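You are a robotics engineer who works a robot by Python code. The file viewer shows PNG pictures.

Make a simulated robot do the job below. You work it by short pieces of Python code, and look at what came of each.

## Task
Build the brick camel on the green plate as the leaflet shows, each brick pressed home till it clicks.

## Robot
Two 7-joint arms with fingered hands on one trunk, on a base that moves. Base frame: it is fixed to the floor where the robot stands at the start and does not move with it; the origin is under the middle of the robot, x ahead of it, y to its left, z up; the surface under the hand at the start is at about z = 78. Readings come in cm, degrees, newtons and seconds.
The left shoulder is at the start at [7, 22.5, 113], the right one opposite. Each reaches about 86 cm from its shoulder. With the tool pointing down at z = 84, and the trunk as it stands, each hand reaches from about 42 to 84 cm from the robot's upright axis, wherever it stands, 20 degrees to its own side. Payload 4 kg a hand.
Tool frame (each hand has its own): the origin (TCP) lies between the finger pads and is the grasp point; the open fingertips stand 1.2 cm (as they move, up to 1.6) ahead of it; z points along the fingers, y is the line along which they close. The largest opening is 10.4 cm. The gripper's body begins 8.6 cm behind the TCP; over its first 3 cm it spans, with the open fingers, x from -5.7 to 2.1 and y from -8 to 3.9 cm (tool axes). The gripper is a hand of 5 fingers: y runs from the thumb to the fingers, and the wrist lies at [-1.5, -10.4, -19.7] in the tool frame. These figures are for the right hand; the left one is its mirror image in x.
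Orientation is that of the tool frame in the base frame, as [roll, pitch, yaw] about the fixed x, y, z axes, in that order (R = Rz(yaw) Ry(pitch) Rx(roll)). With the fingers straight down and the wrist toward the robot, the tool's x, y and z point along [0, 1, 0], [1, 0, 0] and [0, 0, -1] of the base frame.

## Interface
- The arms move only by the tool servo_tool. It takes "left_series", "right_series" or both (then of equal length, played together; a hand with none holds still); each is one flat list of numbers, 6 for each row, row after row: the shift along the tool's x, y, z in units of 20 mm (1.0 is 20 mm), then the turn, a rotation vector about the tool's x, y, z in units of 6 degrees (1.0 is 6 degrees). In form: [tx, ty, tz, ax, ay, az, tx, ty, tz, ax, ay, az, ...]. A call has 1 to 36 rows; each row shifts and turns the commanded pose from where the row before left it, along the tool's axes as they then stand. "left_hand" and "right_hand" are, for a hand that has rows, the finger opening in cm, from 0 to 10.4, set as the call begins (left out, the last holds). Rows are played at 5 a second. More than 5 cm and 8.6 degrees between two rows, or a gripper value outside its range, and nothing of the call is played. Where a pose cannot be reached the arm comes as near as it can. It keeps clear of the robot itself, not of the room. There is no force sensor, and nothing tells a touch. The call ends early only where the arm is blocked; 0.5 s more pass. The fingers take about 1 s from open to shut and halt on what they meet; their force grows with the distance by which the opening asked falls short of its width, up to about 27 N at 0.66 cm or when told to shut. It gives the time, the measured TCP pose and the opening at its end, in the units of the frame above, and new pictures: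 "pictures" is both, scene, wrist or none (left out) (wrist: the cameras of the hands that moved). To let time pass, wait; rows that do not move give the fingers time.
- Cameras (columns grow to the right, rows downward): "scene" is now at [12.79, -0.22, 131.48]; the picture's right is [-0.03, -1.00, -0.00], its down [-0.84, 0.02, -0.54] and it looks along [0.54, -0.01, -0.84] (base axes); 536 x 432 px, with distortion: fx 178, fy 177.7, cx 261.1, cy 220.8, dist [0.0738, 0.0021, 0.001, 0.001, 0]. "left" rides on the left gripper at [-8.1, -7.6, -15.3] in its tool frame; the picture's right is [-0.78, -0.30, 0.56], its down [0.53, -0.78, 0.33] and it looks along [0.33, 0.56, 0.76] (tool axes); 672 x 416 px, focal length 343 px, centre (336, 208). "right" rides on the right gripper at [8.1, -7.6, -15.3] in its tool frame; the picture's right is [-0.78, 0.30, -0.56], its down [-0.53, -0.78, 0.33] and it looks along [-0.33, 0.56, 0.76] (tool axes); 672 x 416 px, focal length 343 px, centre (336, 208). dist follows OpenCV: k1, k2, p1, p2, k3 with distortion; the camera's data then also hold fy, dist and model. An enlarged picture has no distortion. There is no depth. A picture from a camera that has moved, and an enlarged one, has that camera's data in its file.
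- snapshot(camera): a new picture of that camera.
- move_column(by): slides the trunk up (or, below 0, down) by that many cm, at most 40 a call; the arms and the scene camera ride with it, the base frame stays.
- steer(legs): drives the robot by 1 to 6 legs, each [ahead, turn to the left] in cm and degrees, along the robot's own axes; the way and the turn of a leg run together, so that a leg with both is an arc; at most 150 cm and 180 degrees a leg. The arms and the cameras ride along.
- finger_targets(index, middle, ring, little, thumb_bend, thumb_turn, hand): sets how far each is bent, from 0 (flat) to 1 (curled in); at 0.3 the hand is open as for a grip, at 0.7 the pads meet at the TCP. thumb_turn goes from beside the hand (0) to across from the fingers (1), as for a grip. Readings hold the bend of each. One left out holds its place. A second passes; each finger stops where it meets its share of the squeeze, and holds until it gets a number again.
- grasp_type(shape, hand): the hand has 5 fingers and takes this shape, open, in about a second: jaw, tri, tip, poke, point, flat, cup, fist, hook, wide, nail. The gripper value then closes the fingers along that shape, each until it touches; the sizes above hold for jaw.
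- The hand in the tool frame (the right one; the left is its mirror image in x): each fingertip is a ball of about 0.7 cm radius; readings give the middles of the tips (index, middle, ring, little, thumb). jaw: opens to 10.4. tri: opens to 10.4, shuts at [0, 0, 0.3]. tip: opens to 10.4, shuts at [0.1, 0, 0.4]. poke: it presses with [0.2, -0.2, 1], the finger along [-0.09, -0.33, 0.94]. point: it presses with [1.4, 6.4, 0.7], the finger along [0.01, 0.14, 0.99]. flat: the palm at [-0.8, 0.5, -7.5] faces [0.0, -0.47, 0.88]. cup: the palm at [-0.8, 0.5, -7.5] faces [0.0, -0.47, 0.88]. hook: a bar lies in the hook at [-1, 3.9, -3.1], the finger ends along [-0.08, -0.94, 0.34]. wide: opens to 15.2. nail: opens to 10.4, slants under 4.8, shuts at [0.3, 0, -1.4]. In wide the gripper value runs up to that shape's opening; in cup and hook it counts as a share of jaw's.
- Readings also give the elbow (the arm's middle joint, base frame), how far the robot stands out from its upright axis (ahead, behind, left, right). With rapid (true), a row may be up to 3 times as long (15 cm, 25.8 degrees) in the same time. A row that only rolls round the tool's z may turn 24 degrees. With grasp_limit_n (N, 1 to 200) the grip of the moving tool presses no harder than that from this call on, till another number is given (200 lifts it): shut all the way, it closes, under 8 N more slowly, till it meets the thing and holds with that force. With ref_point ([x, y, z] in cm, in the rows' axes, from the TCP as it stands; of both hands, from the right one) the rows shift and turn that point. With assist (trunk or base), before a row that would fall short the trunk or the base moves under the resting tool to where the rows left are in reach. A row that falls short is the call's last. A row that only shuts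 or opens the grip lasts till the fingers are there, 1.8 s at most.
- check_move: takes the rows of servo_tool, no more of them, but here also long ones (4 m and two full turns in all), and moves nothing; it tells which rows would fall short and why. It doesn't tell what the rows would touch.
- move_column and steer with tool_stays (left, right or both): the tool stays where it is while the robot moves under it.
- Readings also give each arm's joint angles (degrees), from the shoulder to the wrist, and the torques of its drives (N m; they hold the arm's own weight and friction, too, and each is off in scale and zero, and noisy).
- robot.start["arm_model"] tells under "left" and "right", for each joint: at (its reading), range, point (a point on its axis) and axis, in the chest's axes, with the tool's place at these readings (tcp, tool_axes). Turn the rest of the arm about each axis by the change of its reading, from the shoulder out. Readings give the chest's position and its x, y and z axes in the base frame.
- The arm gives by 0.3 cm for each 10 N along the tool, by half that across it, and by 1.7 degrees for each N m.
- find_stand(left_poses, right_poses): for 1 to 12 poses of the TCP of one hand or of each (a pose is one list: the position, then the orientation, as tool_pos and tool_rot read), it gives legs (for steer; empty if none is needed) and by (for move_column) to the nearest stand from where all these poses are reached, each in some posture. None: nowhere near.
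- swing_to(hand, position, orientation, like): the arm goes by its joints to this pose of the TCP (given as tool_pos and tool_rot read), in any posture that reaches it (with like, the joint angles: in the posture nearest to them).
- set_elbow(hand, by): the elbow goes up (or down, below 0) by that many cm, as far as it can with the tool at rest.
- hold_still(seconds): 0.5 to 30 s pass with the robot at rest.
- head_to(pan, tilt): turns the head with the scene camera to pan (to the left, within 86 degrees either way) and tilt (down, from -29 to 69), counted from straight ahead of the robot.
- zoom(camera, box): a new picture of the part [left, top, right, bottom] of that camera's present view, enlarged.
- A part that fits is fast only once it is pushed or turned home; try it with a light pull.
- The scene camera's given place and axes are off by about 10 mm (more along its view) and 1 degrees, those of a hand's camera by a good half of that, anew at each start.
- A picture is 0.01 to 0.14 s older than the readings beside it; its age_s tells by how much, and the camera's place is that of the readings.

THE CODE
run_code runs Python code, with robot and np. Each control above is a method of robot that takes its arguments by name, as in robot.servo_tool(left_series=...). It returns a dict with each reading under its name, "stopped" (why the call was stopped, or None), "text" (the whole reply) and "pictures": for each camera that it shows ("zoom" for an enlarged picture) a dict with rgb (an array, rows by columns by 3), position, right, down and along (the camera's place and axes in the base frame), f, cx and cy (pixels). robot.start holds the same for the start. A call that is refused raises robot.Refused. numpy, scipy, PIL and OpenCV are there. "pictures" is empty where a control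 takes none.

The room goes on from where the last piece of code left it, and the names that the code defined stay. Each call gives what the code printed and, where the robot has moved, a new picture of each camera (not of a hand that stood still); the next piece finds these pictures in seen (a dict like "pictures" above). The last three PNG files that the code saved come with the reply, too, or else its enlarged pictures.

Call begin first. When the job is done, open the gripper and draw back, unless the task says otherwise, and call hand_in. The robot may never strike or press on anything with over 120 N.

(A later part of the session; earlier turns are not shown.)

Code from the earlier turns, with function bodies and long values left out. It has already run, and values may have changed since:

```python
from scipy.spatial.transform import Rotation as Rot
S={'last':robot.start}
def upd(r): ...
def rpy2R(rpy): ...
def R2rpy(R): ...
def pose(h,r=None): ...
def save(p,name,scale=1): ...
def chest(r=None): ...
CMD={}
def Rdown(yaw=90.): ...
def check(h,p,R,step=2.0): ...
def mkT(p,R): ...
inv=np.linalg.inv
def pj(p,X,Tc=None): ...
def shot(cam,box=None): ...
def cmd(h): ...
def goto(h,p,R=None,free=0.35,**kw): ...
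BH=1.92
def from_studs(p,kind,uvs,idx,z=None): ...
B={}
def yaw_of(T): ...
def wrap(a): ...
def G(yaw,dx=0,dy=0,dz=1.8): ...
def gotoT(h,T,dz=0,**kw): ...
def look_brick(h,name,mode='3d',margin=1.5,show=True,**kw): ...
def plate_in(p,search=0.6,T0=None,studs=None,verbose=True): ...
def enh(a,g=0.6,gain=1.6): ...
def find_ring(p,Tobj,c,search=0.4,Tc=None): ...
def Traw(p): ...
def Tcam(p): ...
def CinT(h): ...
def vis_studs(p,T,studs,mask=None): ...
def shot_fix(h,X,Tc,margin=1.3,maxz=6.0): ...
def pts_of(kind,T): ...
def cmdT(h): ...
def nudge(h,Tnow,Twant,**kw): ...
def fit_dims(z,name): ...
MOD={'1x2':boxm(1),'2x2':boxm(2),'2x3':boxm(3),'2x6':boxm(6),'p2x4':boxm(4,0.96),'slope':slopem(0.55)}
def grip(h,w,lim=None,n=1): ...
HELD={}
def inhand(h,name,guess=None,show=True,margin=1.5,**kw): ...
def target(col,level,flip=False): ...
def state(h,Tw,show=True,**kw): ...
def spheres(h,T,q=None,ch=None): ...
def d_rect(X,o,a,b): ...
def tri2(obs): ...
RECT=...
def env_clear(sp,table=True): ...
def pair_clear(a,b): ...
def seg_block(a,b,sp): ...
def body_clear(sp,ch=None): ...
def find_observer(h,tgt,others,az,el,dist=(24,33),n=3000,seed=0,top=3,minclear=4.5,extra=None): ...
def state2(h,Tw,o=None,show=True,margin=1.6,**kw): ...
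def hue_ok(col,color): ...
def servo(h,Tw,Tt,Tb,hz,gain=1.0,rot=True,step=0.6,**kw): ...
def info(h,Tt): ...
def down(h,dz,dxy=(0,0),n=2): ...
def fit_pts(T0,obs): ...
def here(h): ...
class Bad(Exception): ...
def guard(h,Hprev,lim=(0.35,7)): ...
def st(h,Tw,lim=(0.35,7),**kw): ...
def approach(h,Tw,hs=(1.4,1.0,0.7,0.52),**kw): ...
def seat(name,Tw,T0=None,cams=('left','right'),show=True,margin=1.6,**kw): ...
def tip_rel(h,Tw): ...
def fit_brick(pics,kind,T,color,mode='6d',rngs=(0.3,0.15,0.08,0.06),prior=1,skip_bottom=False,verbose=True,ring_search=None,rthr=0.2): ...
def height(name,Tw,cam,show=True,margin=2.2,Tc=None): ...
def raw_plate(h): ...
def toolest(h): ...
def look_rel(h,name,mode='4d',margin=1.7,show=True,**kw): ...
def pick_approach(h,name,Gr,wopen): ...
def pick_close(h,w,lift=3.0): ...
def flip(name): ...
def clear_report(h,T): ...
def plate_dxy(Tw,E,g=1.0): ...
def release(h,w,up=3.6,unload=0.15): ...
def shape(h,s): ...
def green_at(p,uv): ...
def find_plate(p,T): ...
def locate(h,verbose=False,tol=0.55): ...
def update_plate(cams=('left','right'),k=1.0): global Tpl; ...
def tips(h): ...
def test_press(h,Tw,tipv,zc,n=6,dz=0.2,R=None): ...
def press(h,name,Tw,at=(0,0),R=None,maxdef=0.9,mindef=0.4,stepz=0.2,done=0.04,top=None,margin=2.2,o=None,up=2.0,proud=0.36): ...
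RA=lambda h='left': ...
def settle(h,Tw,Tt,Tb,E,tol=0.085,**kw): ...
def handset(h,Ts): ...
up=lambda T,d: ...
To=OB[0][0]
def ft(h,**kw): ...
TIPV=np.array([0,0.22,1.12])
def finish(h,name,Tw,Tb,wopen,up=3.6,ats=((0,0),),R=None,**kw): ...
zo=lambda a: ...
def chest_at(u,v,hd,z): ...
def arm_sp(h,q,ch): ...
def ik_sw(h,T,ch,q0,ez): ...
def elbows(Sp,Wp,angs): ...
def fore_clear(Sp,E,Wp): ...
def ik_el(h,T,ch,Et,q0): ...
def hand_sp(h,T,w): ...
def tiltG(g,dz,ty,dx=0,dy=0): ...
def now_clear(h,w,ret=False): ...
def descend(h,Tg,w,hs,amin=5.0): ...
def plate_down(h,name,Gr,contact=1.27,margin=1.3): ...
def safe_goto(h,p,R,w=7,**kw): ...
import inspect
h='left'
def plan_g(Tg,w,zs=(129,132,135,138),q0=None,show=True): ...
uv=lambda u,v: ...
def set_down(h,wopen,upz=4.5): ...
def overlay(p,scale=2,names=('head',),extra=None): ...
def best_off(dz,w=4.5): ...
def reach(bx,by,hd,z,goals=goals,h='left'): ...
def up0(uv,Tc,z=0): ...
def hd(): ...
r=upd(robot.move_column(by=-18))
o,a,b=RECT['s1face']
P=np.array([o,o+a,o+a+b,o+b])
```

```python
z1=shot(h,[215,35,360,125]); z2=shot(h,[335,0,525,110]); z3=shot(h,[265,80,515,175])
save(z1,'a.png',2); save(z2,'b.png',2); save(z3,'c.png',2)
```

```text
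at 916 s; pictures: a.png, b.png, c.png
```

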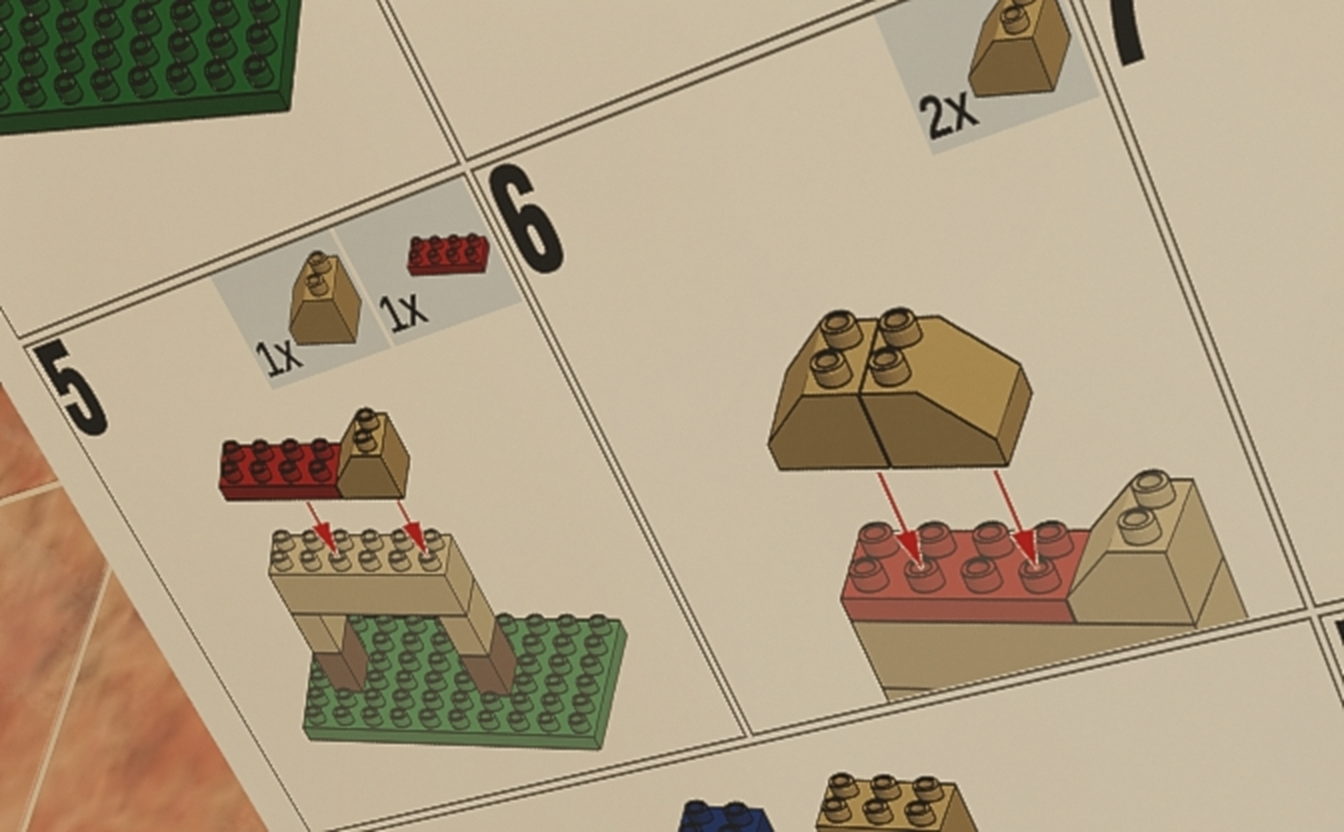

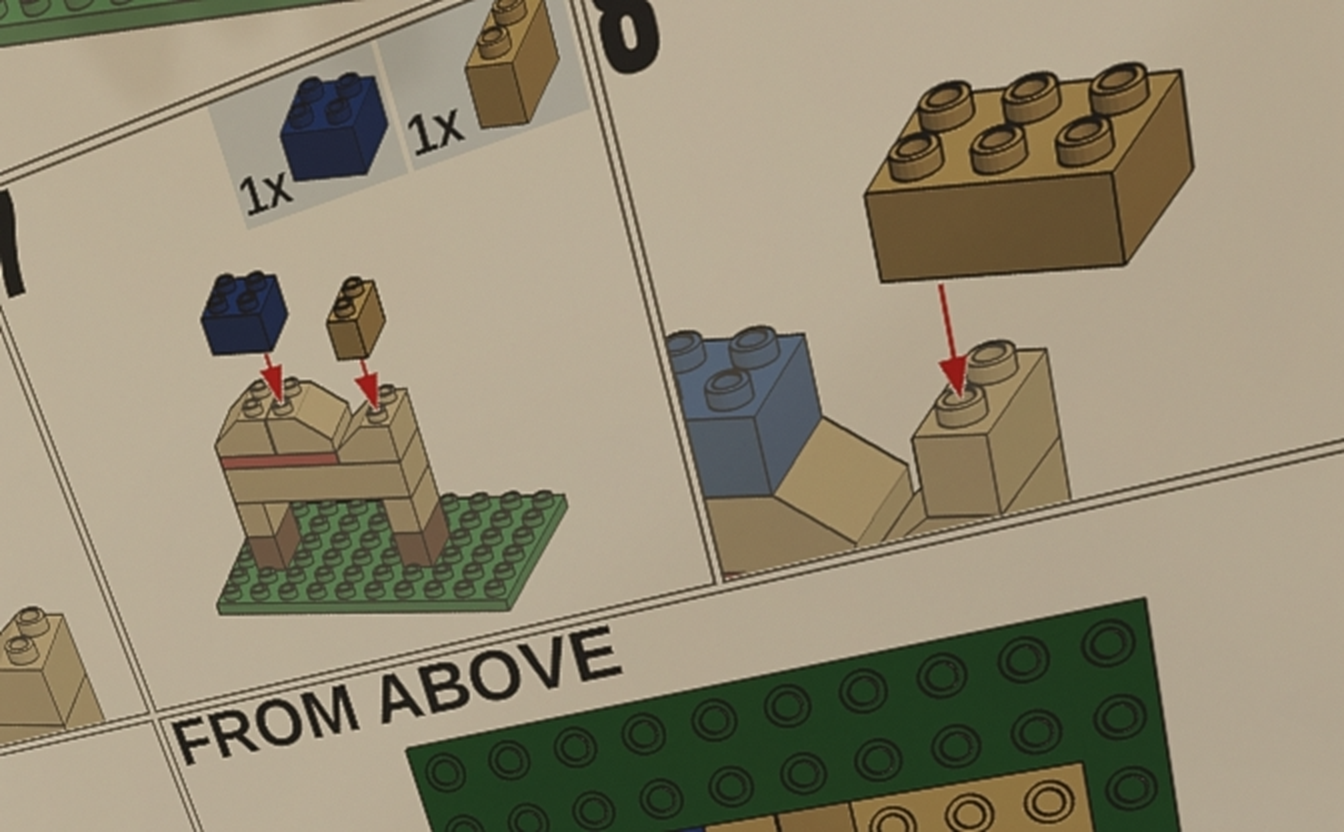

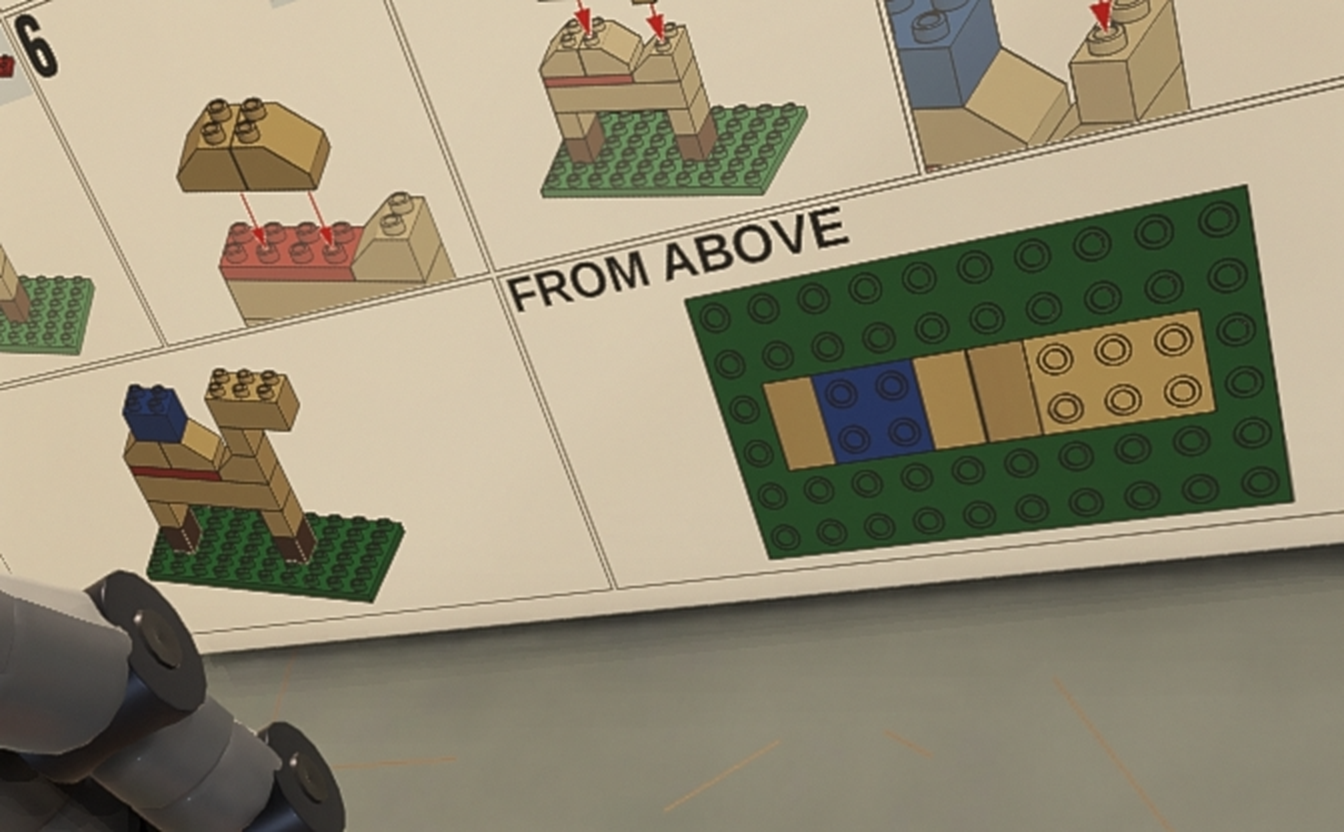

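```python
safe_goto(h,[34,-8,96],Rdown(83),w=4.2,step=3)
upd(robot.hold_still(seconds=0.5))
update_plate(cams=('left',),k=0.0)
T,E=seat('body',target(3.5,2*BH),target(3.5,2*BH),cams=('left',))
print(To[:3,3],R2rpy(To[:3,:3]))
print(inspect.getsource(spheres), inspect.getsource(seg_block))
```

```text
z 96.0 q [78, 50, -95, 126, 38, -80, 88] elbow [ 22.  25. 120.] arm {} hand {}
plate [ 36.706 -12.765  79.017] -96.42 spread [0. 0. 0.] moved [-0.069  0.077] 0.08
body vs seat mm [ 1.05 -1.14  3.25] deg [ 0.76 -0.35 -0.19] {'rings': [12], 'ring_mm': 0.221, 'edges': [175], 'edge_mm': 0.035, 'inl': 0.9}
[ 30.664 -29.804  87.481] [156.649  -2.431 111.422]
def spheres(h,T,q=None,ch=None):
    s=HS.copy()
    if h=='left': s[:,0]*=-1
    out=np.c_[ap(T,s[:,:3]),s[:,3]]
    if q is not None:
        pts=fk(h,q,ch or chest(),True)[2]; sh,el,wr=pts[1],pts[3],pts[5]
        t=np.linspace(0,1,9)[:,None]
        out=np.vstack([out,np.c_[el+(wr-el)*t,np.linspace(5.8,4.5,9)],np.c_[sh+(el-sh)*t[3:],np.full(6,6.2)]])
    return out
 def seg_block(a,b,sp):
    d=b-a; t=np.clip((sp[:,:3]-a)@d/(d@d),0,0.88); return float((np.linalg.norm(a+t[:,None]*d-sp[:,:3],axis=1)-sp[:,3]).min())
at 919 s; pictures: scene, left, state.png
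```

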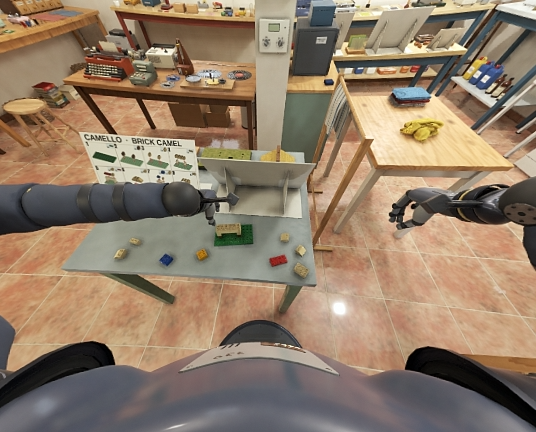

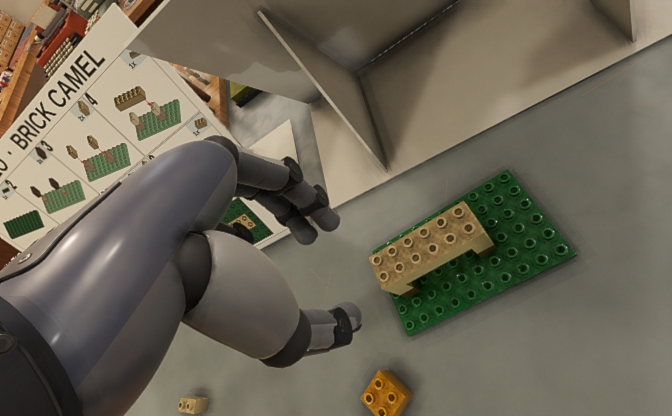

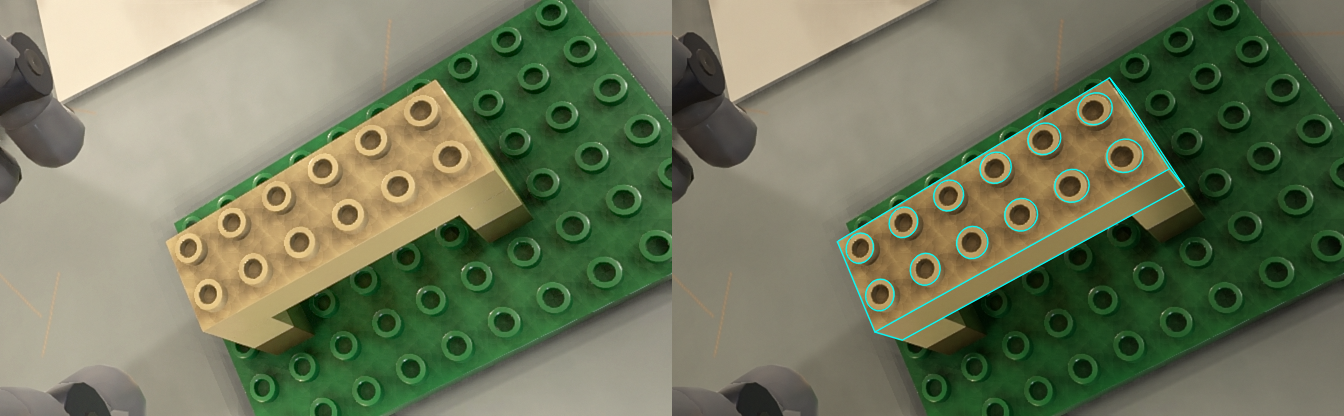

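```python
o='right'
To3=up(To,2.5)
print((To3@CinT(o))[:3,3])
clear_report(o,To3)
PARK=mkT([15,-56,102],Rdown(90))
VIA=mkT([22,-42,98],rpy2R([165,0,105]))
for T_ in (VIA,To3):
    txt=check(o,T_[:3,3],T_[:3,:3]); print(txt[:60])
    if not txt.startswith('every'): break
    gotoT(o,T_,step=3)
upd(robot.hold_still(seconds=0.5))
update_plate(k=0.5)
T,E=seat('body',target(3.5,2*BH),target(3.5,2*BH))
```

```text
[ 15.182 -27.106 101.1  ]
ik 0.00 [  3.  20. -26. 120.  20. -52.   4.] {'s2face': 14.5, 's2back': 11.5, 's1face': 35.5, 'roofL': 40.3, 'roofR': 40.3, 'ridge': 39.3, 'gbase': 43.6, 'ridge2': 39.5, 'table': 10.6} other 12.4
every row is in reach
right fingertips at the last pose, as 
right at [ 21.87 -41.92  97.93] [165.1   0.2 105.1] err [-0.13  0.08 -0.07] 0.24 deg w 0.68 q [-1.1, 45.8, -7.6, 141.9, 37.7, -69.1, 17.7]
every row is in reach
right fingertips at the last pose, as 
right at [ 30.52 -29.76  89.99] [156.8  -2.4 111.6] err [-0.144  0.044  0.009] 0.24 deg w 0.68 q [6.3, 24.9, -29.5, 121.5, 19.5, -52.2, 10.6]
plate [ 36.759 -12.799  79.015] -96.46 spread [0.051 0.043 0.004] moved [-0.015  0.042] 0.04
body vs seat mm [ 0.14 -0.06  0.16] deg [ 0.36 -0.03 -0.08] {'rings': [12, 12], 'ring_mm': 0.026, 'edges': [163, 205], 'edge_mm': 0.208, 'inl': 0.76}
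at 924 s; pictures: scene, right, state.png
```

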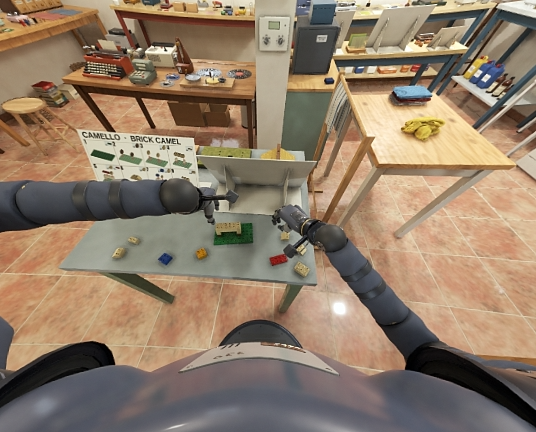

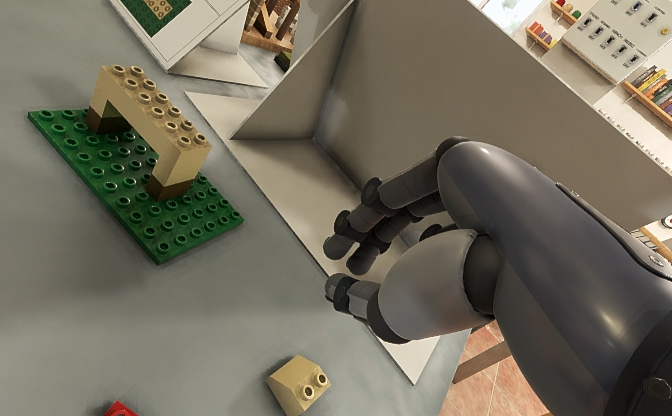

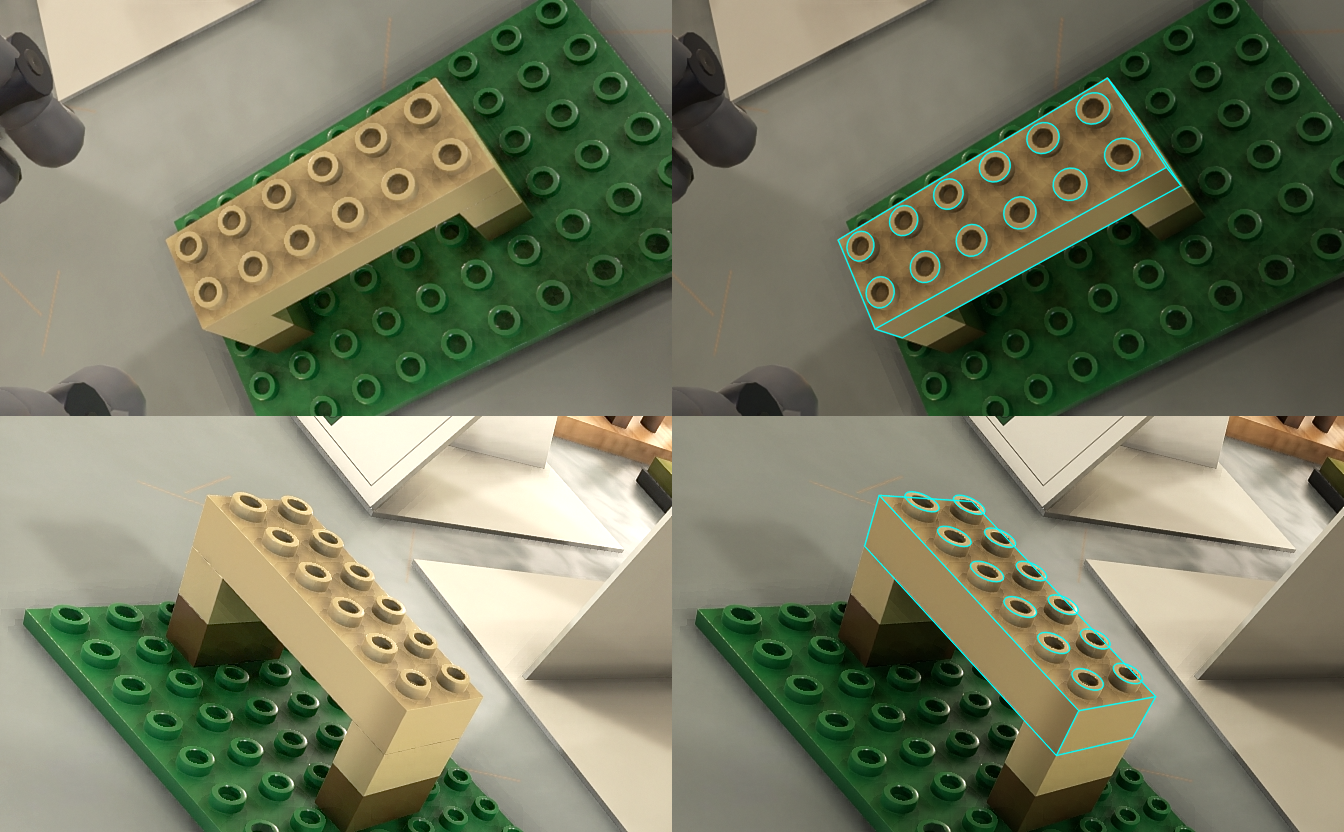

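```python
def park_right():
    for T_ in (VIA,PARK): gotoT('right',T_,step=3.5,quiet=True)
def watch_right(T):
    for T_ in (VIA,T):
        txt=check('right',T_[:3,3],T_[:3,:3])
        if not txt.startswith('every'): raise Bad(txt)
        gotoT('right',T_,step=3,quiet=True)
    upd(robot.hold_still(seconds=0.5))
park_right()
Gr=G(180,dx=0.02,dz=-0.6); Tg=B['red'][2]@Gr
safe_goto(h,Tg[:3,3]+[2,3,16],Tg[:3,:3],w=4.2,step=3)
shape(h,'nail'); grip(h,4.2,200,n=5)
clear_report(h,Tg); print(check(h,Tg[:3,3],Tg[:3,:3]))
safe_goto(h,Tg[:3,3]+[0,0,4],Tg[:3,:3],w=4.2,step=2); upd(robot.hold_still(seconds=0.5))
Tt,T=look_rel(h,'red',margin=1.6,ring_search=0.5)
```

```text
z 93.5 q [77, 7, -99, 115, 43, -107, 122] elbow [ 27.   2. 116.] arm {} hand {}
grip 4.17 [[-0.1, 2.89, -1.34], [0.83, -0.4, -4.67], [-0.13, -2.85, -1.46]]
ik 0.00 [  62.   -1. -113.   94.   28.  -93.  127.] {'s2face': 25.9, 's2back': 17.0, 's1face': 32.8, 'roofL': 46.9, 'roofR': 46.8, 'ridge': 46.6, 'gbase': 48.7, 'ridge2': 46.7, 'table': -2.0} other 14.8
every row is in reach
left fingertips at the last pose, as now bent (base frame): [[24.9, -28.5, 78.6], [21.6, -27.8, 82.0], [21.2, -26.3, 82.8], [21.0, -25.1, 83.5], [19.2, -29.1, 78.8]]
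   z 81.3 q [66, 0, -110, 100, 31, -98, 126] elbow [ 24.  -1. 109.] arm {} hand {}
red [ 22.104 -28.717  77.943] -84.3 {'rings': [7], 'ring_mm': 0.018, 'edges': [121], 'edge_mm': 0.04, 'inl': 0.98}
at 938 s; pictures: scene, right, left, look.png
```

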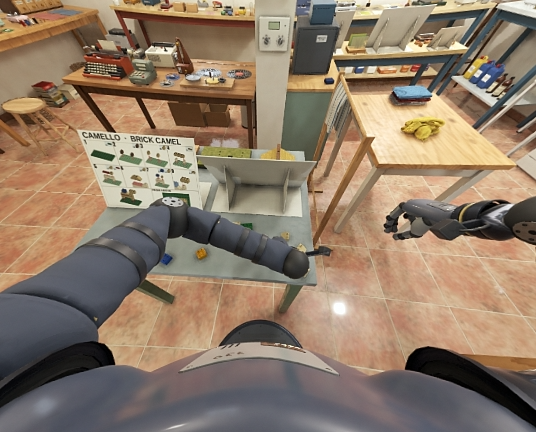

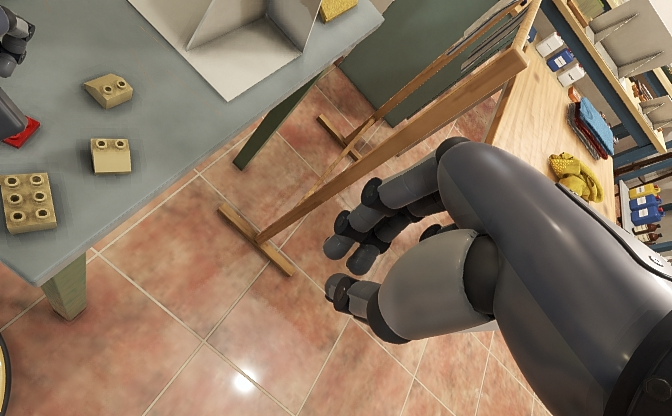

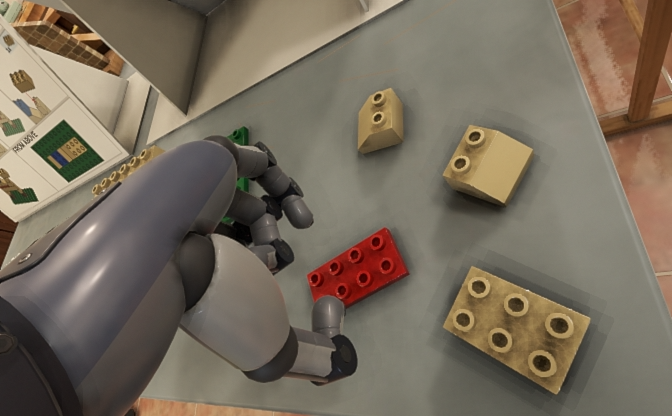

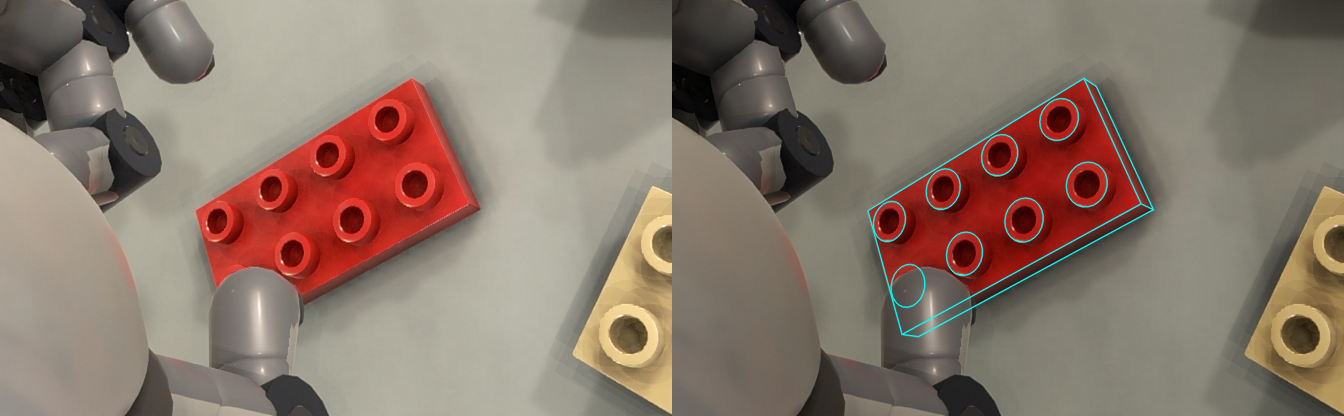

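```python
Tg=T@Gr
nudge(h,Tt,up(Tg,1.3),step=1.0,extra=1,quiet=True); upd(robot.hold_still(seconds=0.5))
Tt,T=look_rel(h,'red',margin=1.4,show=False); print((inv(T)@Tt)[:3,3])
nudge(h,Tt,up(T@Gr,0.4),step=0.5,extra=1,quiet=True); upd(robot.hold_still(seconds=0.5))
print(S['last'][h+'_joint torques'])
plate_down(h,'red',Gr)
print(HELD[h][1][:3,3])
```

```text
red [ 22.127 -28.651  77.91 ] -84.1 {'rings': [8], 'ring_mm': 0.026, 'edges': [130], 'edge_mm': 0.051, 'inl': 0.95}
[ 0.186 -0.034  0.677]
[12.37, -1.54, 4.66, 4.79, -0.61, -0.6, -0.01]
red [ 22.113 -28.655  77.888] -84.2 {'rings': [7], 'ring_mm': 0.044, 'edges': [103], 'edge_mm': 0.059, 'inl': 0.96}
red [ 22.085 -28.637  77.798] -84.2 {'rings': [5], 'ring_mm': 0.05, 'edges': [102], 'edge_mm': 0.048, 'inl': 1.0}
   tcp in brick [ 0.097 -0.004 -0.607] [10.12, -0.88, 3.29, 4.17, 0.02, -0.48, -0.14] [[-0.09, 2.83, -1.37], [0.83, -0.4, -4.67], [-0.13, -2.85, -1.46]]
[ 0.097  0.005 -0.607]
at 944 s; pictures: scene, left, look.png
```

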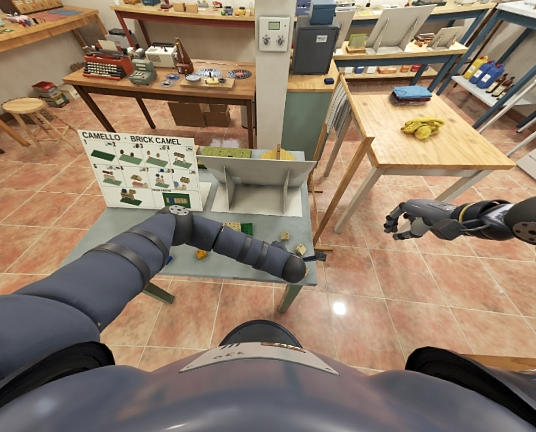

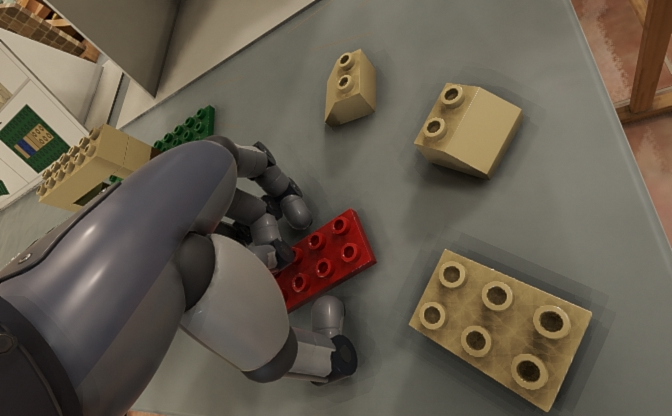

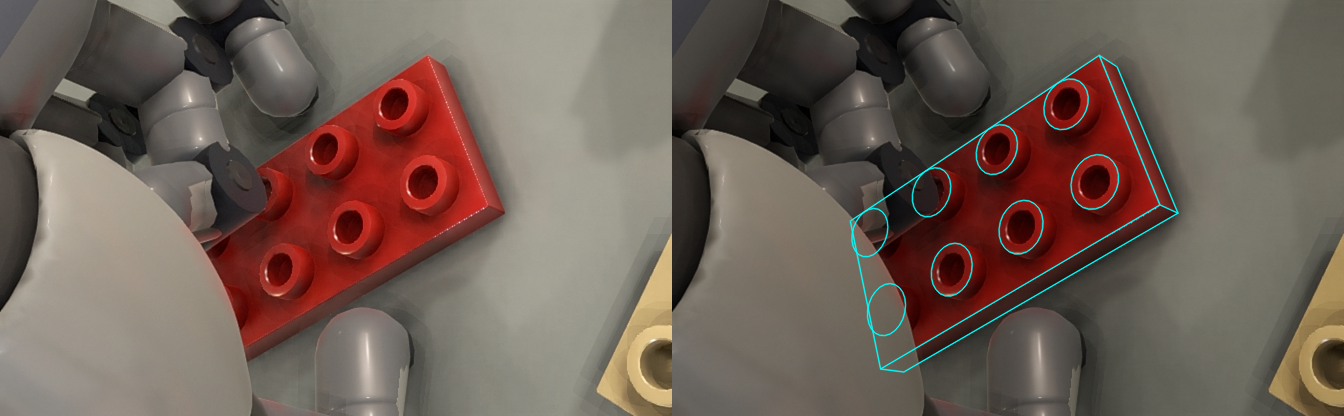

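```python
grip(h,0,5,n=7)
inhand(h,'red',show=False)
p,R=cmd(h); goto(h,p+[0,0,1.6],R,step=0.8,quiet=True,free=0); upd(robot.hold_still(seconds=0.5))
inhand(h,'red',show=False,ring_search=0.4); upd(robot.hold_still(seconds=2.0)); inhand(h,'red')
```

```text
grip 2.65 [[-0.32, 2.01, -1.42], [0.91, -0.28, -5.53], [-0.23, -2.18, -1.46]]
in hand [-0.014 -0.013 -0.569] tilt about x,y: -0.35 -0.17 yaw -179.30 {'rings': [6], 'ring_mm': 0.022, 'edges': [88], 'edge_mm': 0.065, 'inl': 0.94}
in hand [-0.018 -0.021 -0.501] tilt about x,y: -0.15 3.40 yaw -179.37 {'rings': [6], 'ring_mm': 0.009, 'edges': [90], 'edge_mm': 0.044, 'inl': 0.98}
in hand [-0.015 -0.019 -0.5  ] tilt about x,y: -0.15 3.47 yaw -179.37 {'rings': [6], 'ring_mm': 0.014, 'edges': [89], 'edge_mm': 0.052, 'inl': 0.98}
at 949 s; pictures: scene, left, inhand.png
```

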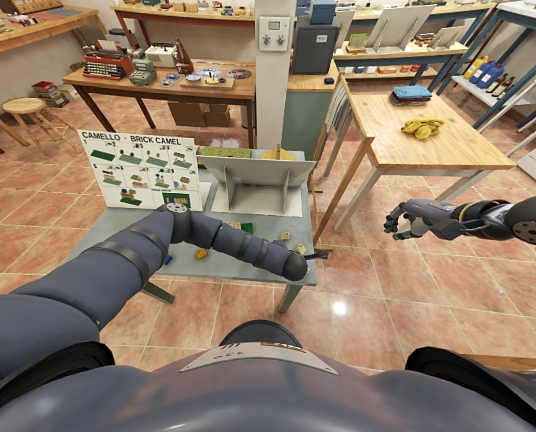

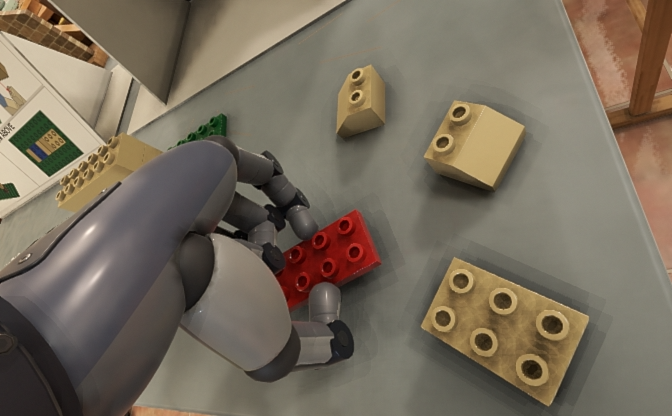

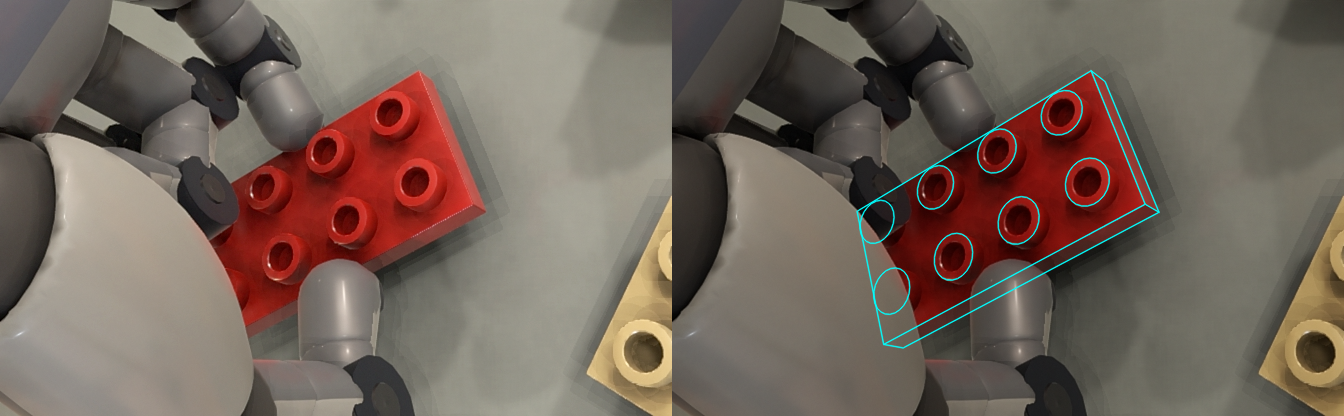

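```python
Tw=target(2.5,3*BH); Tg=Tw@inv(HELD[h][1]); print(Tg[:3,3],R2rpy(Tg[:3,:3]))
p,R=cmd(h); safe_goto(h,[p[0],p[1],88],R,w=3,step=1.6)
safe_goto(h,Tg[:3,3]+[0,0,4.5],Tg[:3,:3],w=3,step=2.0)
inhand(h,'red',show=False); Tg=Tw@inv(HELD[h][1])
safe_goto(h,Tg[:3,3]+[0,0,2.2],Tg[:3,:3],w=3,step=1.0)
clear_report(o,To3)
watch_right(To3)
Tt,Tb,E=st(h,Tw)
```

```text
[37.144 -9.657 83.835] [-179.845    3.468   84.164]
   z 88.0 q [71, 1, -104, 106, 37, -104, 124] elbow [ 25.  -1. 113.] arm {} hand {}
   z 88.2 q [81, 44, -110, 115, 32, -66, 98] elbow [ 23.  23. 119.] arm {} hand {}
in hand [ 0.045 -0.027 -0.413] tilt about x,y: -2.95 9.22 yaw -177.85 {'rings': [6], 'ring_mm': 0.007, 'edges': [98], 'edge_mm': 0.031, 'inl': 0.98}
   z 86.1 q [78, 46, -110, 112, 32, -58, 100] elbow [ 23.  24. 118.] arm {} hand {}
ik 0.00 [  2.  16. -22. 121.  22. -55.  -1.] {'s2face': 14.5, 's2back': 11.5, 's1face': 35.5, 'roofL': 40.3, 'roofR': 40.3, 'ridge': 39.3, 'gbase': 43.6, 'ridge2': 39.5, 'table': 10.6} other 10.6
vs seat mm [ 0.71 -0.15 22.2 ] deg [-0.35  0.32  2.1 ] | in hand [ 0.01 -0.07 -0.46] -2.5 9.5 179.8 {'rings': [6, 8], 'ring_mm': 0.069, 'edges': [98, 89], 'edge_mm': 0.07, 'inl': 0.95}
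at 961 s; pictures: scene, right, left, state.png
```

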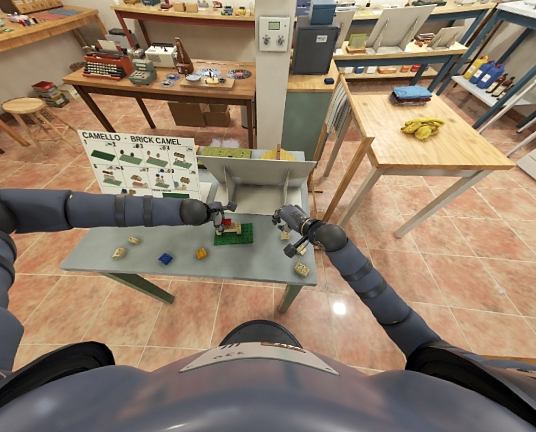

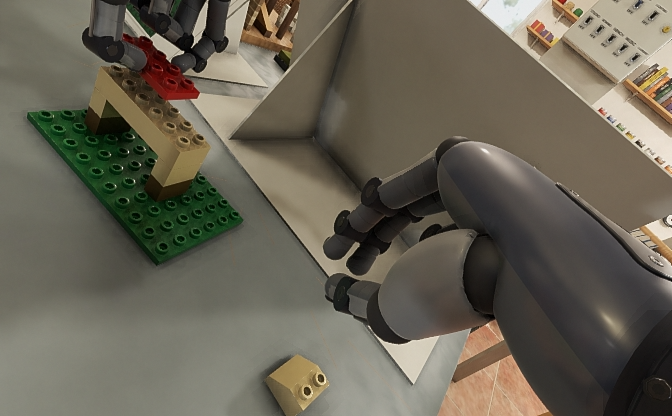

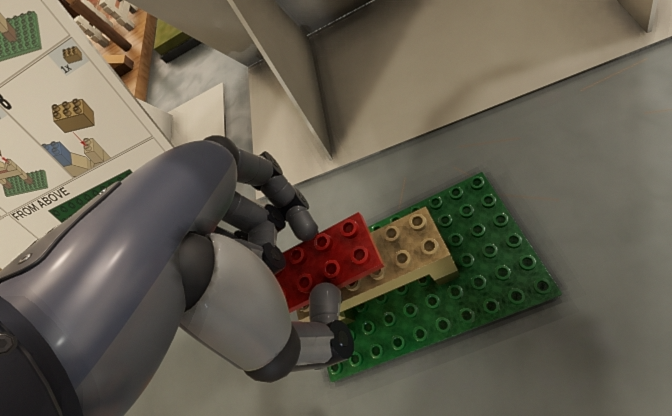

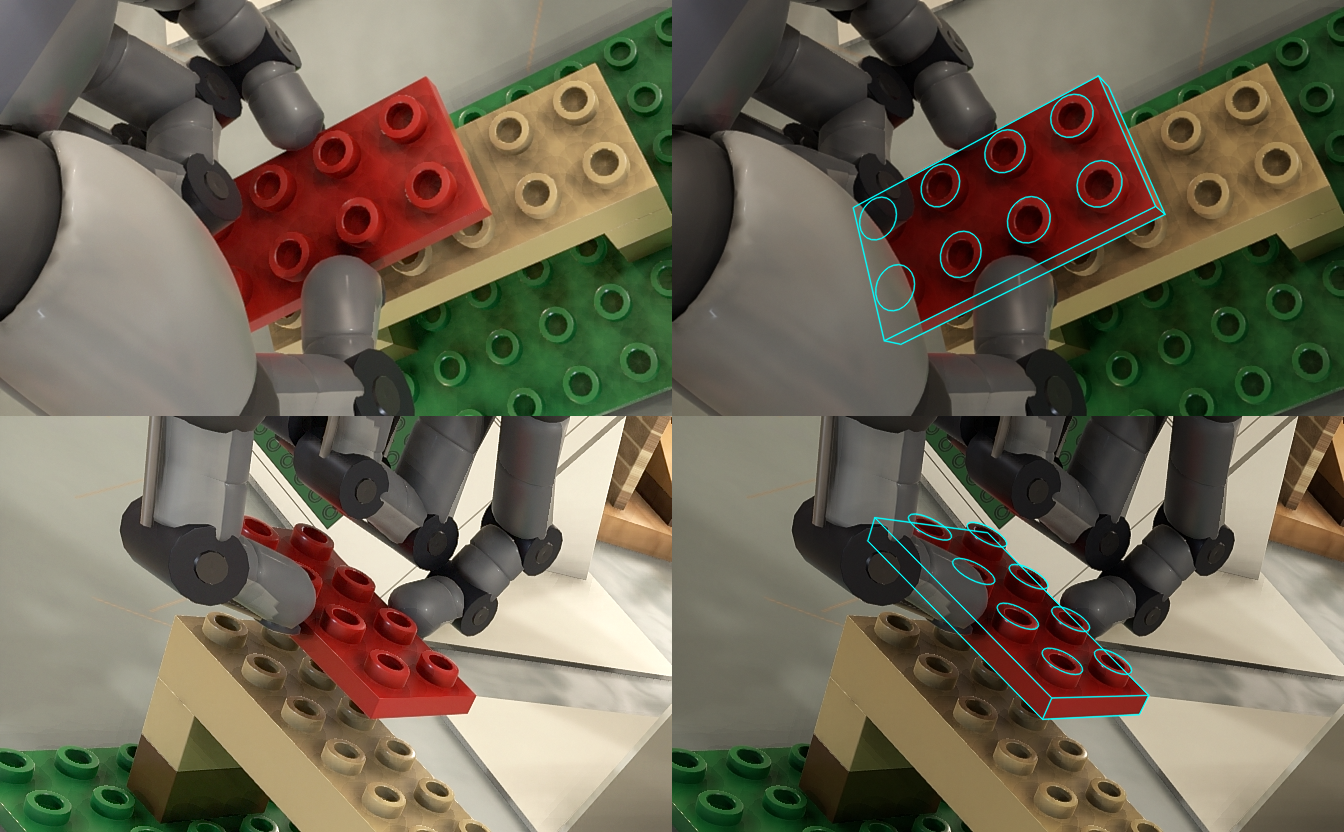

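```python
print(pose(h)[0], S['last'][h+'_gripper_width'])
Tt,Tb,E=approach(h,Tw,hs=(1.4,1.0,0.7,0.56))
```

```text
[37.21 -9.77 86.11] 2.57
vs seat mm [ 0.7  -0.12 22.15] deg [-0.37  0.21  2.06] | in hand [ 0.02 -0.06 -0.45] -2.5 9.4 179.9 {'rings': [6, 7], 'ring_mm': 0.066, 'edges': [99, 87], 'edge_mm': 0.066, 'inl': 0.95}
vs seat mm [-2.04  0.45 14.93] deg [ 0.15  1.41 -3.24] | in hand [ 0.1  -0.06 -0.46] -2.7 10.6 -176.7 {'rings': [6, 8], 'ring_mm': 0.061, 'edges': [99, 88], 'edge_mm': 0.083, 'inl': 0.89}
vs seat mm [ 0.69 -0.54  9.98] deg [-0.62 -0.16  1.12] | in hand [ 0.06 -0.06 -0.46] -2.1 10.5 -178.0 {'rings': [6, 8], 'ring_mm': 0.06, 'edges': [98, 89], 'edge_mm': 0.063, 'inl': 0.91}
vs seat mm [1.   0.7  7.83] deg [-0.87 -0.45  2.19] | in hand [ 0.03 -0.06 -0.47] -1.9 10.3 -179.1 {'rings': [6, 8], 'ring_mm': 0.054, 'edges': [98, 93], 'edge_mm': 0.067, 'inl': 0.9}
vs seat mm [-0.11 -0.29  5.15] deg [-0.01  0.23  0.34] | in hand [ 0.03 -0.06 -0.48] -1.8 10.6 -179.2 {'rings': [6, 8], 'ring_mm': 0.085, 'edges': [99, 96], 'edge_mm': 0.065, 'inl': 0.9}
at 967 s; pictures: scene, left, state.png
```

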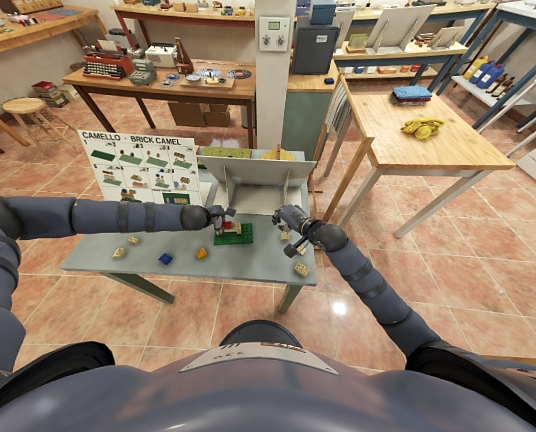

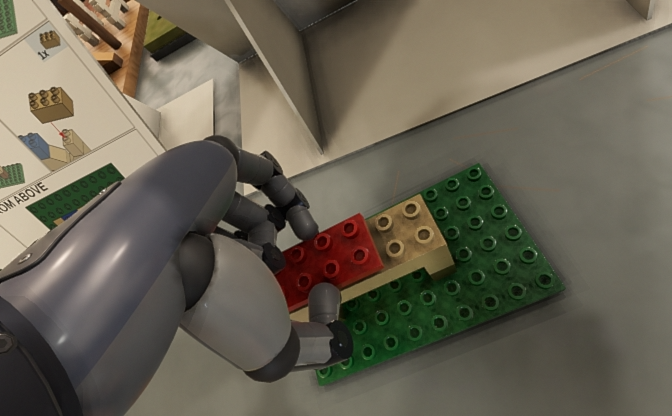

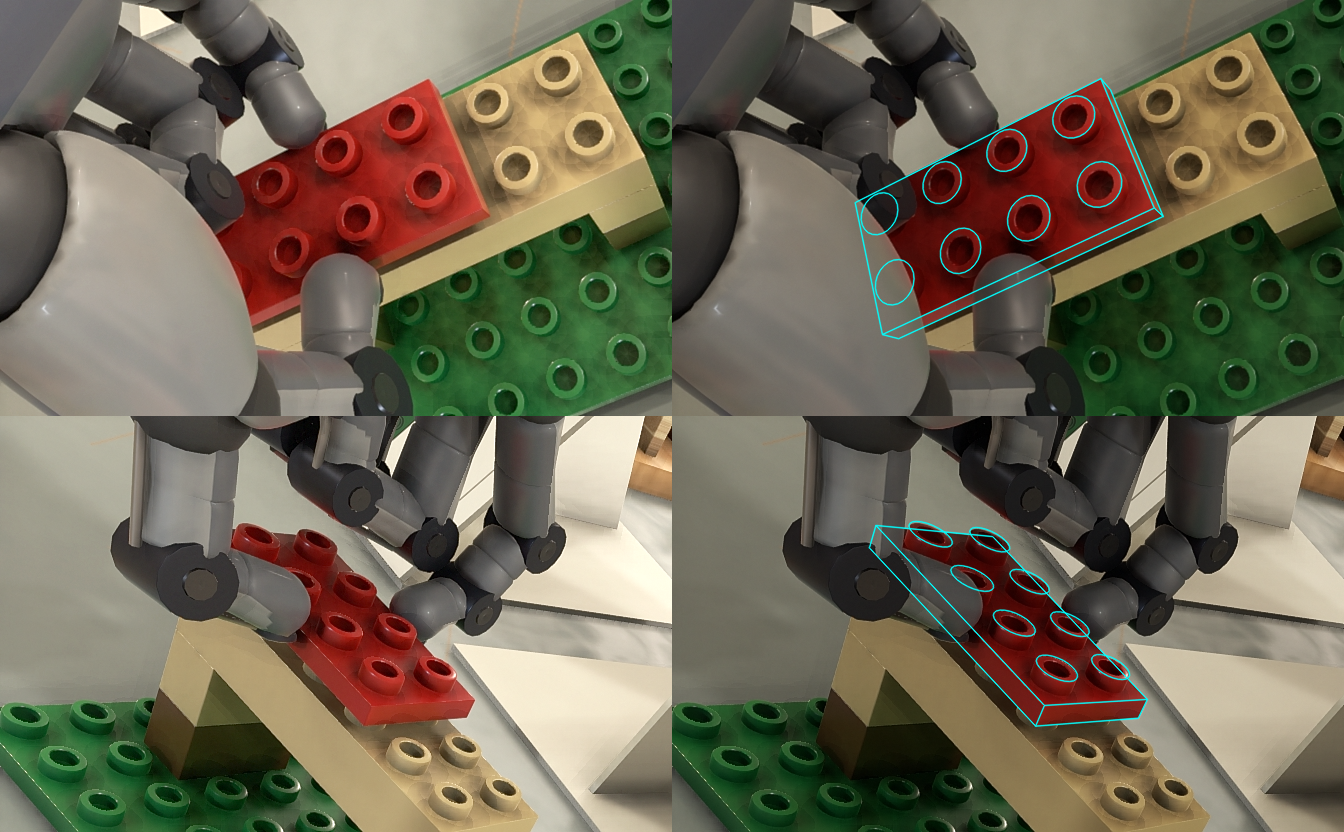

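```python
Tt,Tb,E=settle(h,Tw,Tt,Tb,E)
down(h,0.12); Tt,Tb,E=st(h,Tw); info(h,Tt)
```

```text
vs seat mm [ 0.16 -0.31  4.05] deg [-0.07 -0.05  0.01] | in hand [ 0.03 -0.06 -0.48] -1.7 10.4 -178.9 {'rings': [6, 8], 'ring_mm': 0.09, 'edges': [99, 93], 'edge_mm': 0.077, 'inl': 0.88}
vs seat mm [ 0.18 -0.26  3.86] deg [-0.25 -0.12  0.  ] | in hand [ 0.03 -0.05 -0.5 ] -1.5 10.3 -178.9 {'rings': [6, 8], 'ring_mm': 0.091, 'edges': [99, 94], 'edge_mm': 0.083, 'inl': 0.88}
vs seat mm [ 0.15 -0.27  3.78] deg [-0.17 -0.13  0.01] | in hand [ 0.02 -0.05 -0.52] -1.6 10.4 -178.9 {'rings': [6, 8], 'ring_mm': 0.117, 'edges': [98, 93], 'edge_mm': 0.078, 'inl': 0.88}
   tool-cmd mm [-0.19 -0.34  2.87] [-0.18 -0.   -0.01] tq [11.19, 2.38, 4.45, 3.67, -0.37, -0.12, -0.07] w 2.67
vs seat mm [ 0.15 -0.23  3.64] deg [ 0.14 -0.12  0.01] | in hand [ 0.05 -0.03 -0.61] -1.8 10.4 -178.9 {'rings': [6, 8], 'ring_mm': 0.078, 'edges': [96, 97], 'edge_mm': 0.077, 'inl': 0.84}
   tool-cmd mm [-0.38 -0.67  3.14] [-0.25 -0.   -0.05] tq [10.35, 1.76, 3.85, 3.34, -0.33, 0.05, -0.06] w 2.73
at 971 s; pictures: scene, state.png
```

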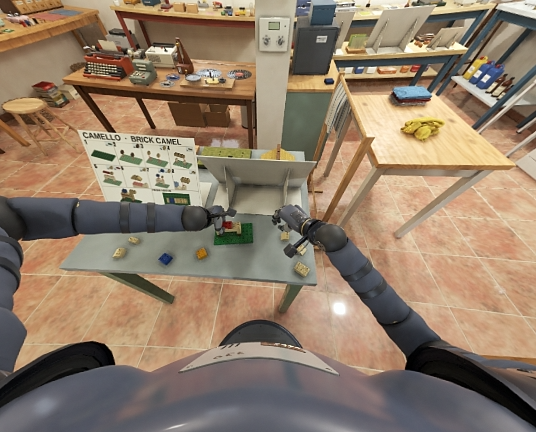

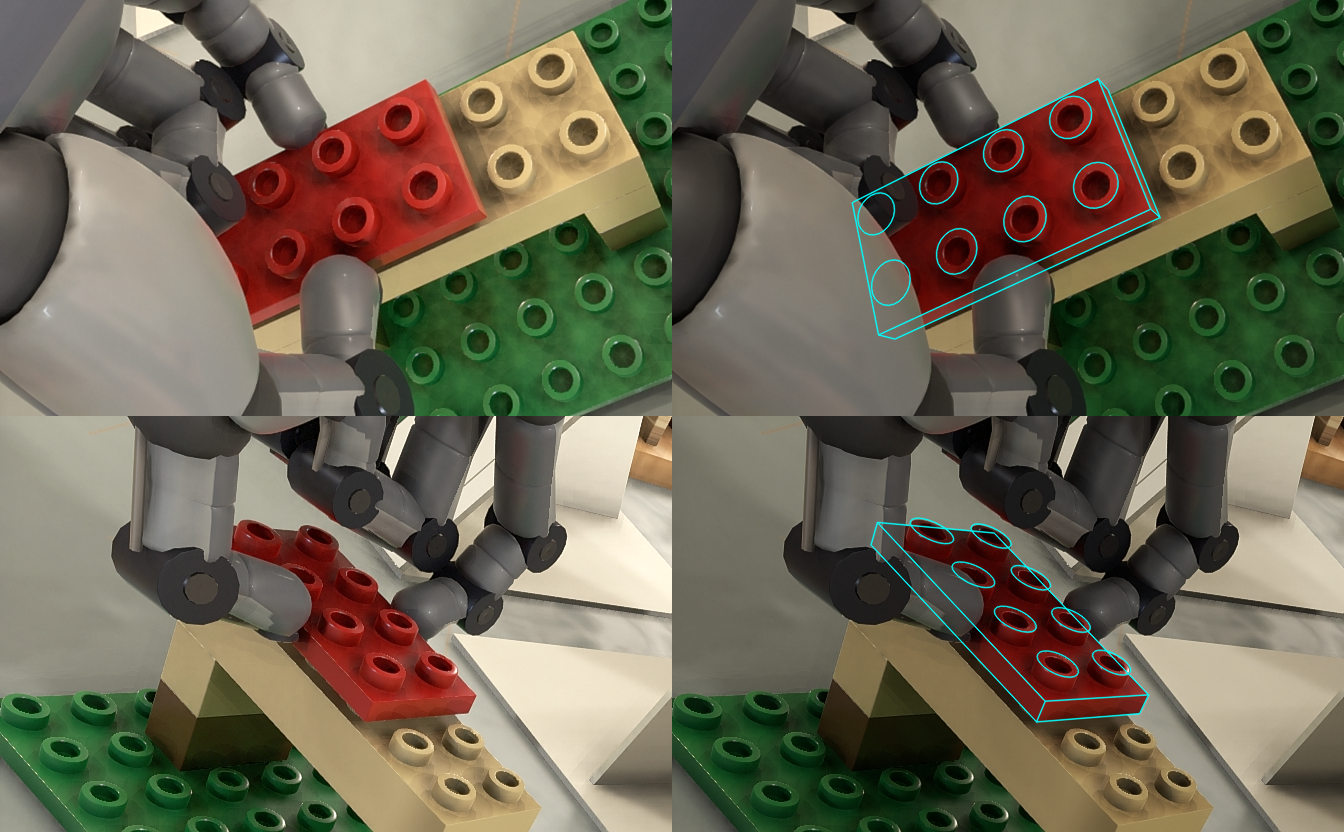

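```python
release(h,4.2,up=6.0,unload=0.15)
T,E=seat('red',Tw,Tb)
shape(h,'tri'); grip(h,0,8,n=10)
print(TIPV, R2rpy(RA()), MOD['p2x4']['h'])
```

```text
grip 4.25 [[-0.13, 2.83, -1.43], [0.94, -0.47, -4.69], [-0.08, -2.89, -1.49]]
red vs seat mm [ 0.1  -0.05  3.43] deg [ 0.58  0.09 -0.02] {'rings': [7, 8], 'ring_mm': 0.023, 'edges': [120, 141], 'edge_mm': 0.11, 'inl': 0.84}
grip 2.06 [[-0.86, 4.91, 0.62], [0.9, 0.38, 0.5], [-0.08, -0.5, 0.43]]
[0.   0.22 1.12] [180.      3.5    -6.476] 0.64
at 986 s; pictures: scene, left, state.png
```

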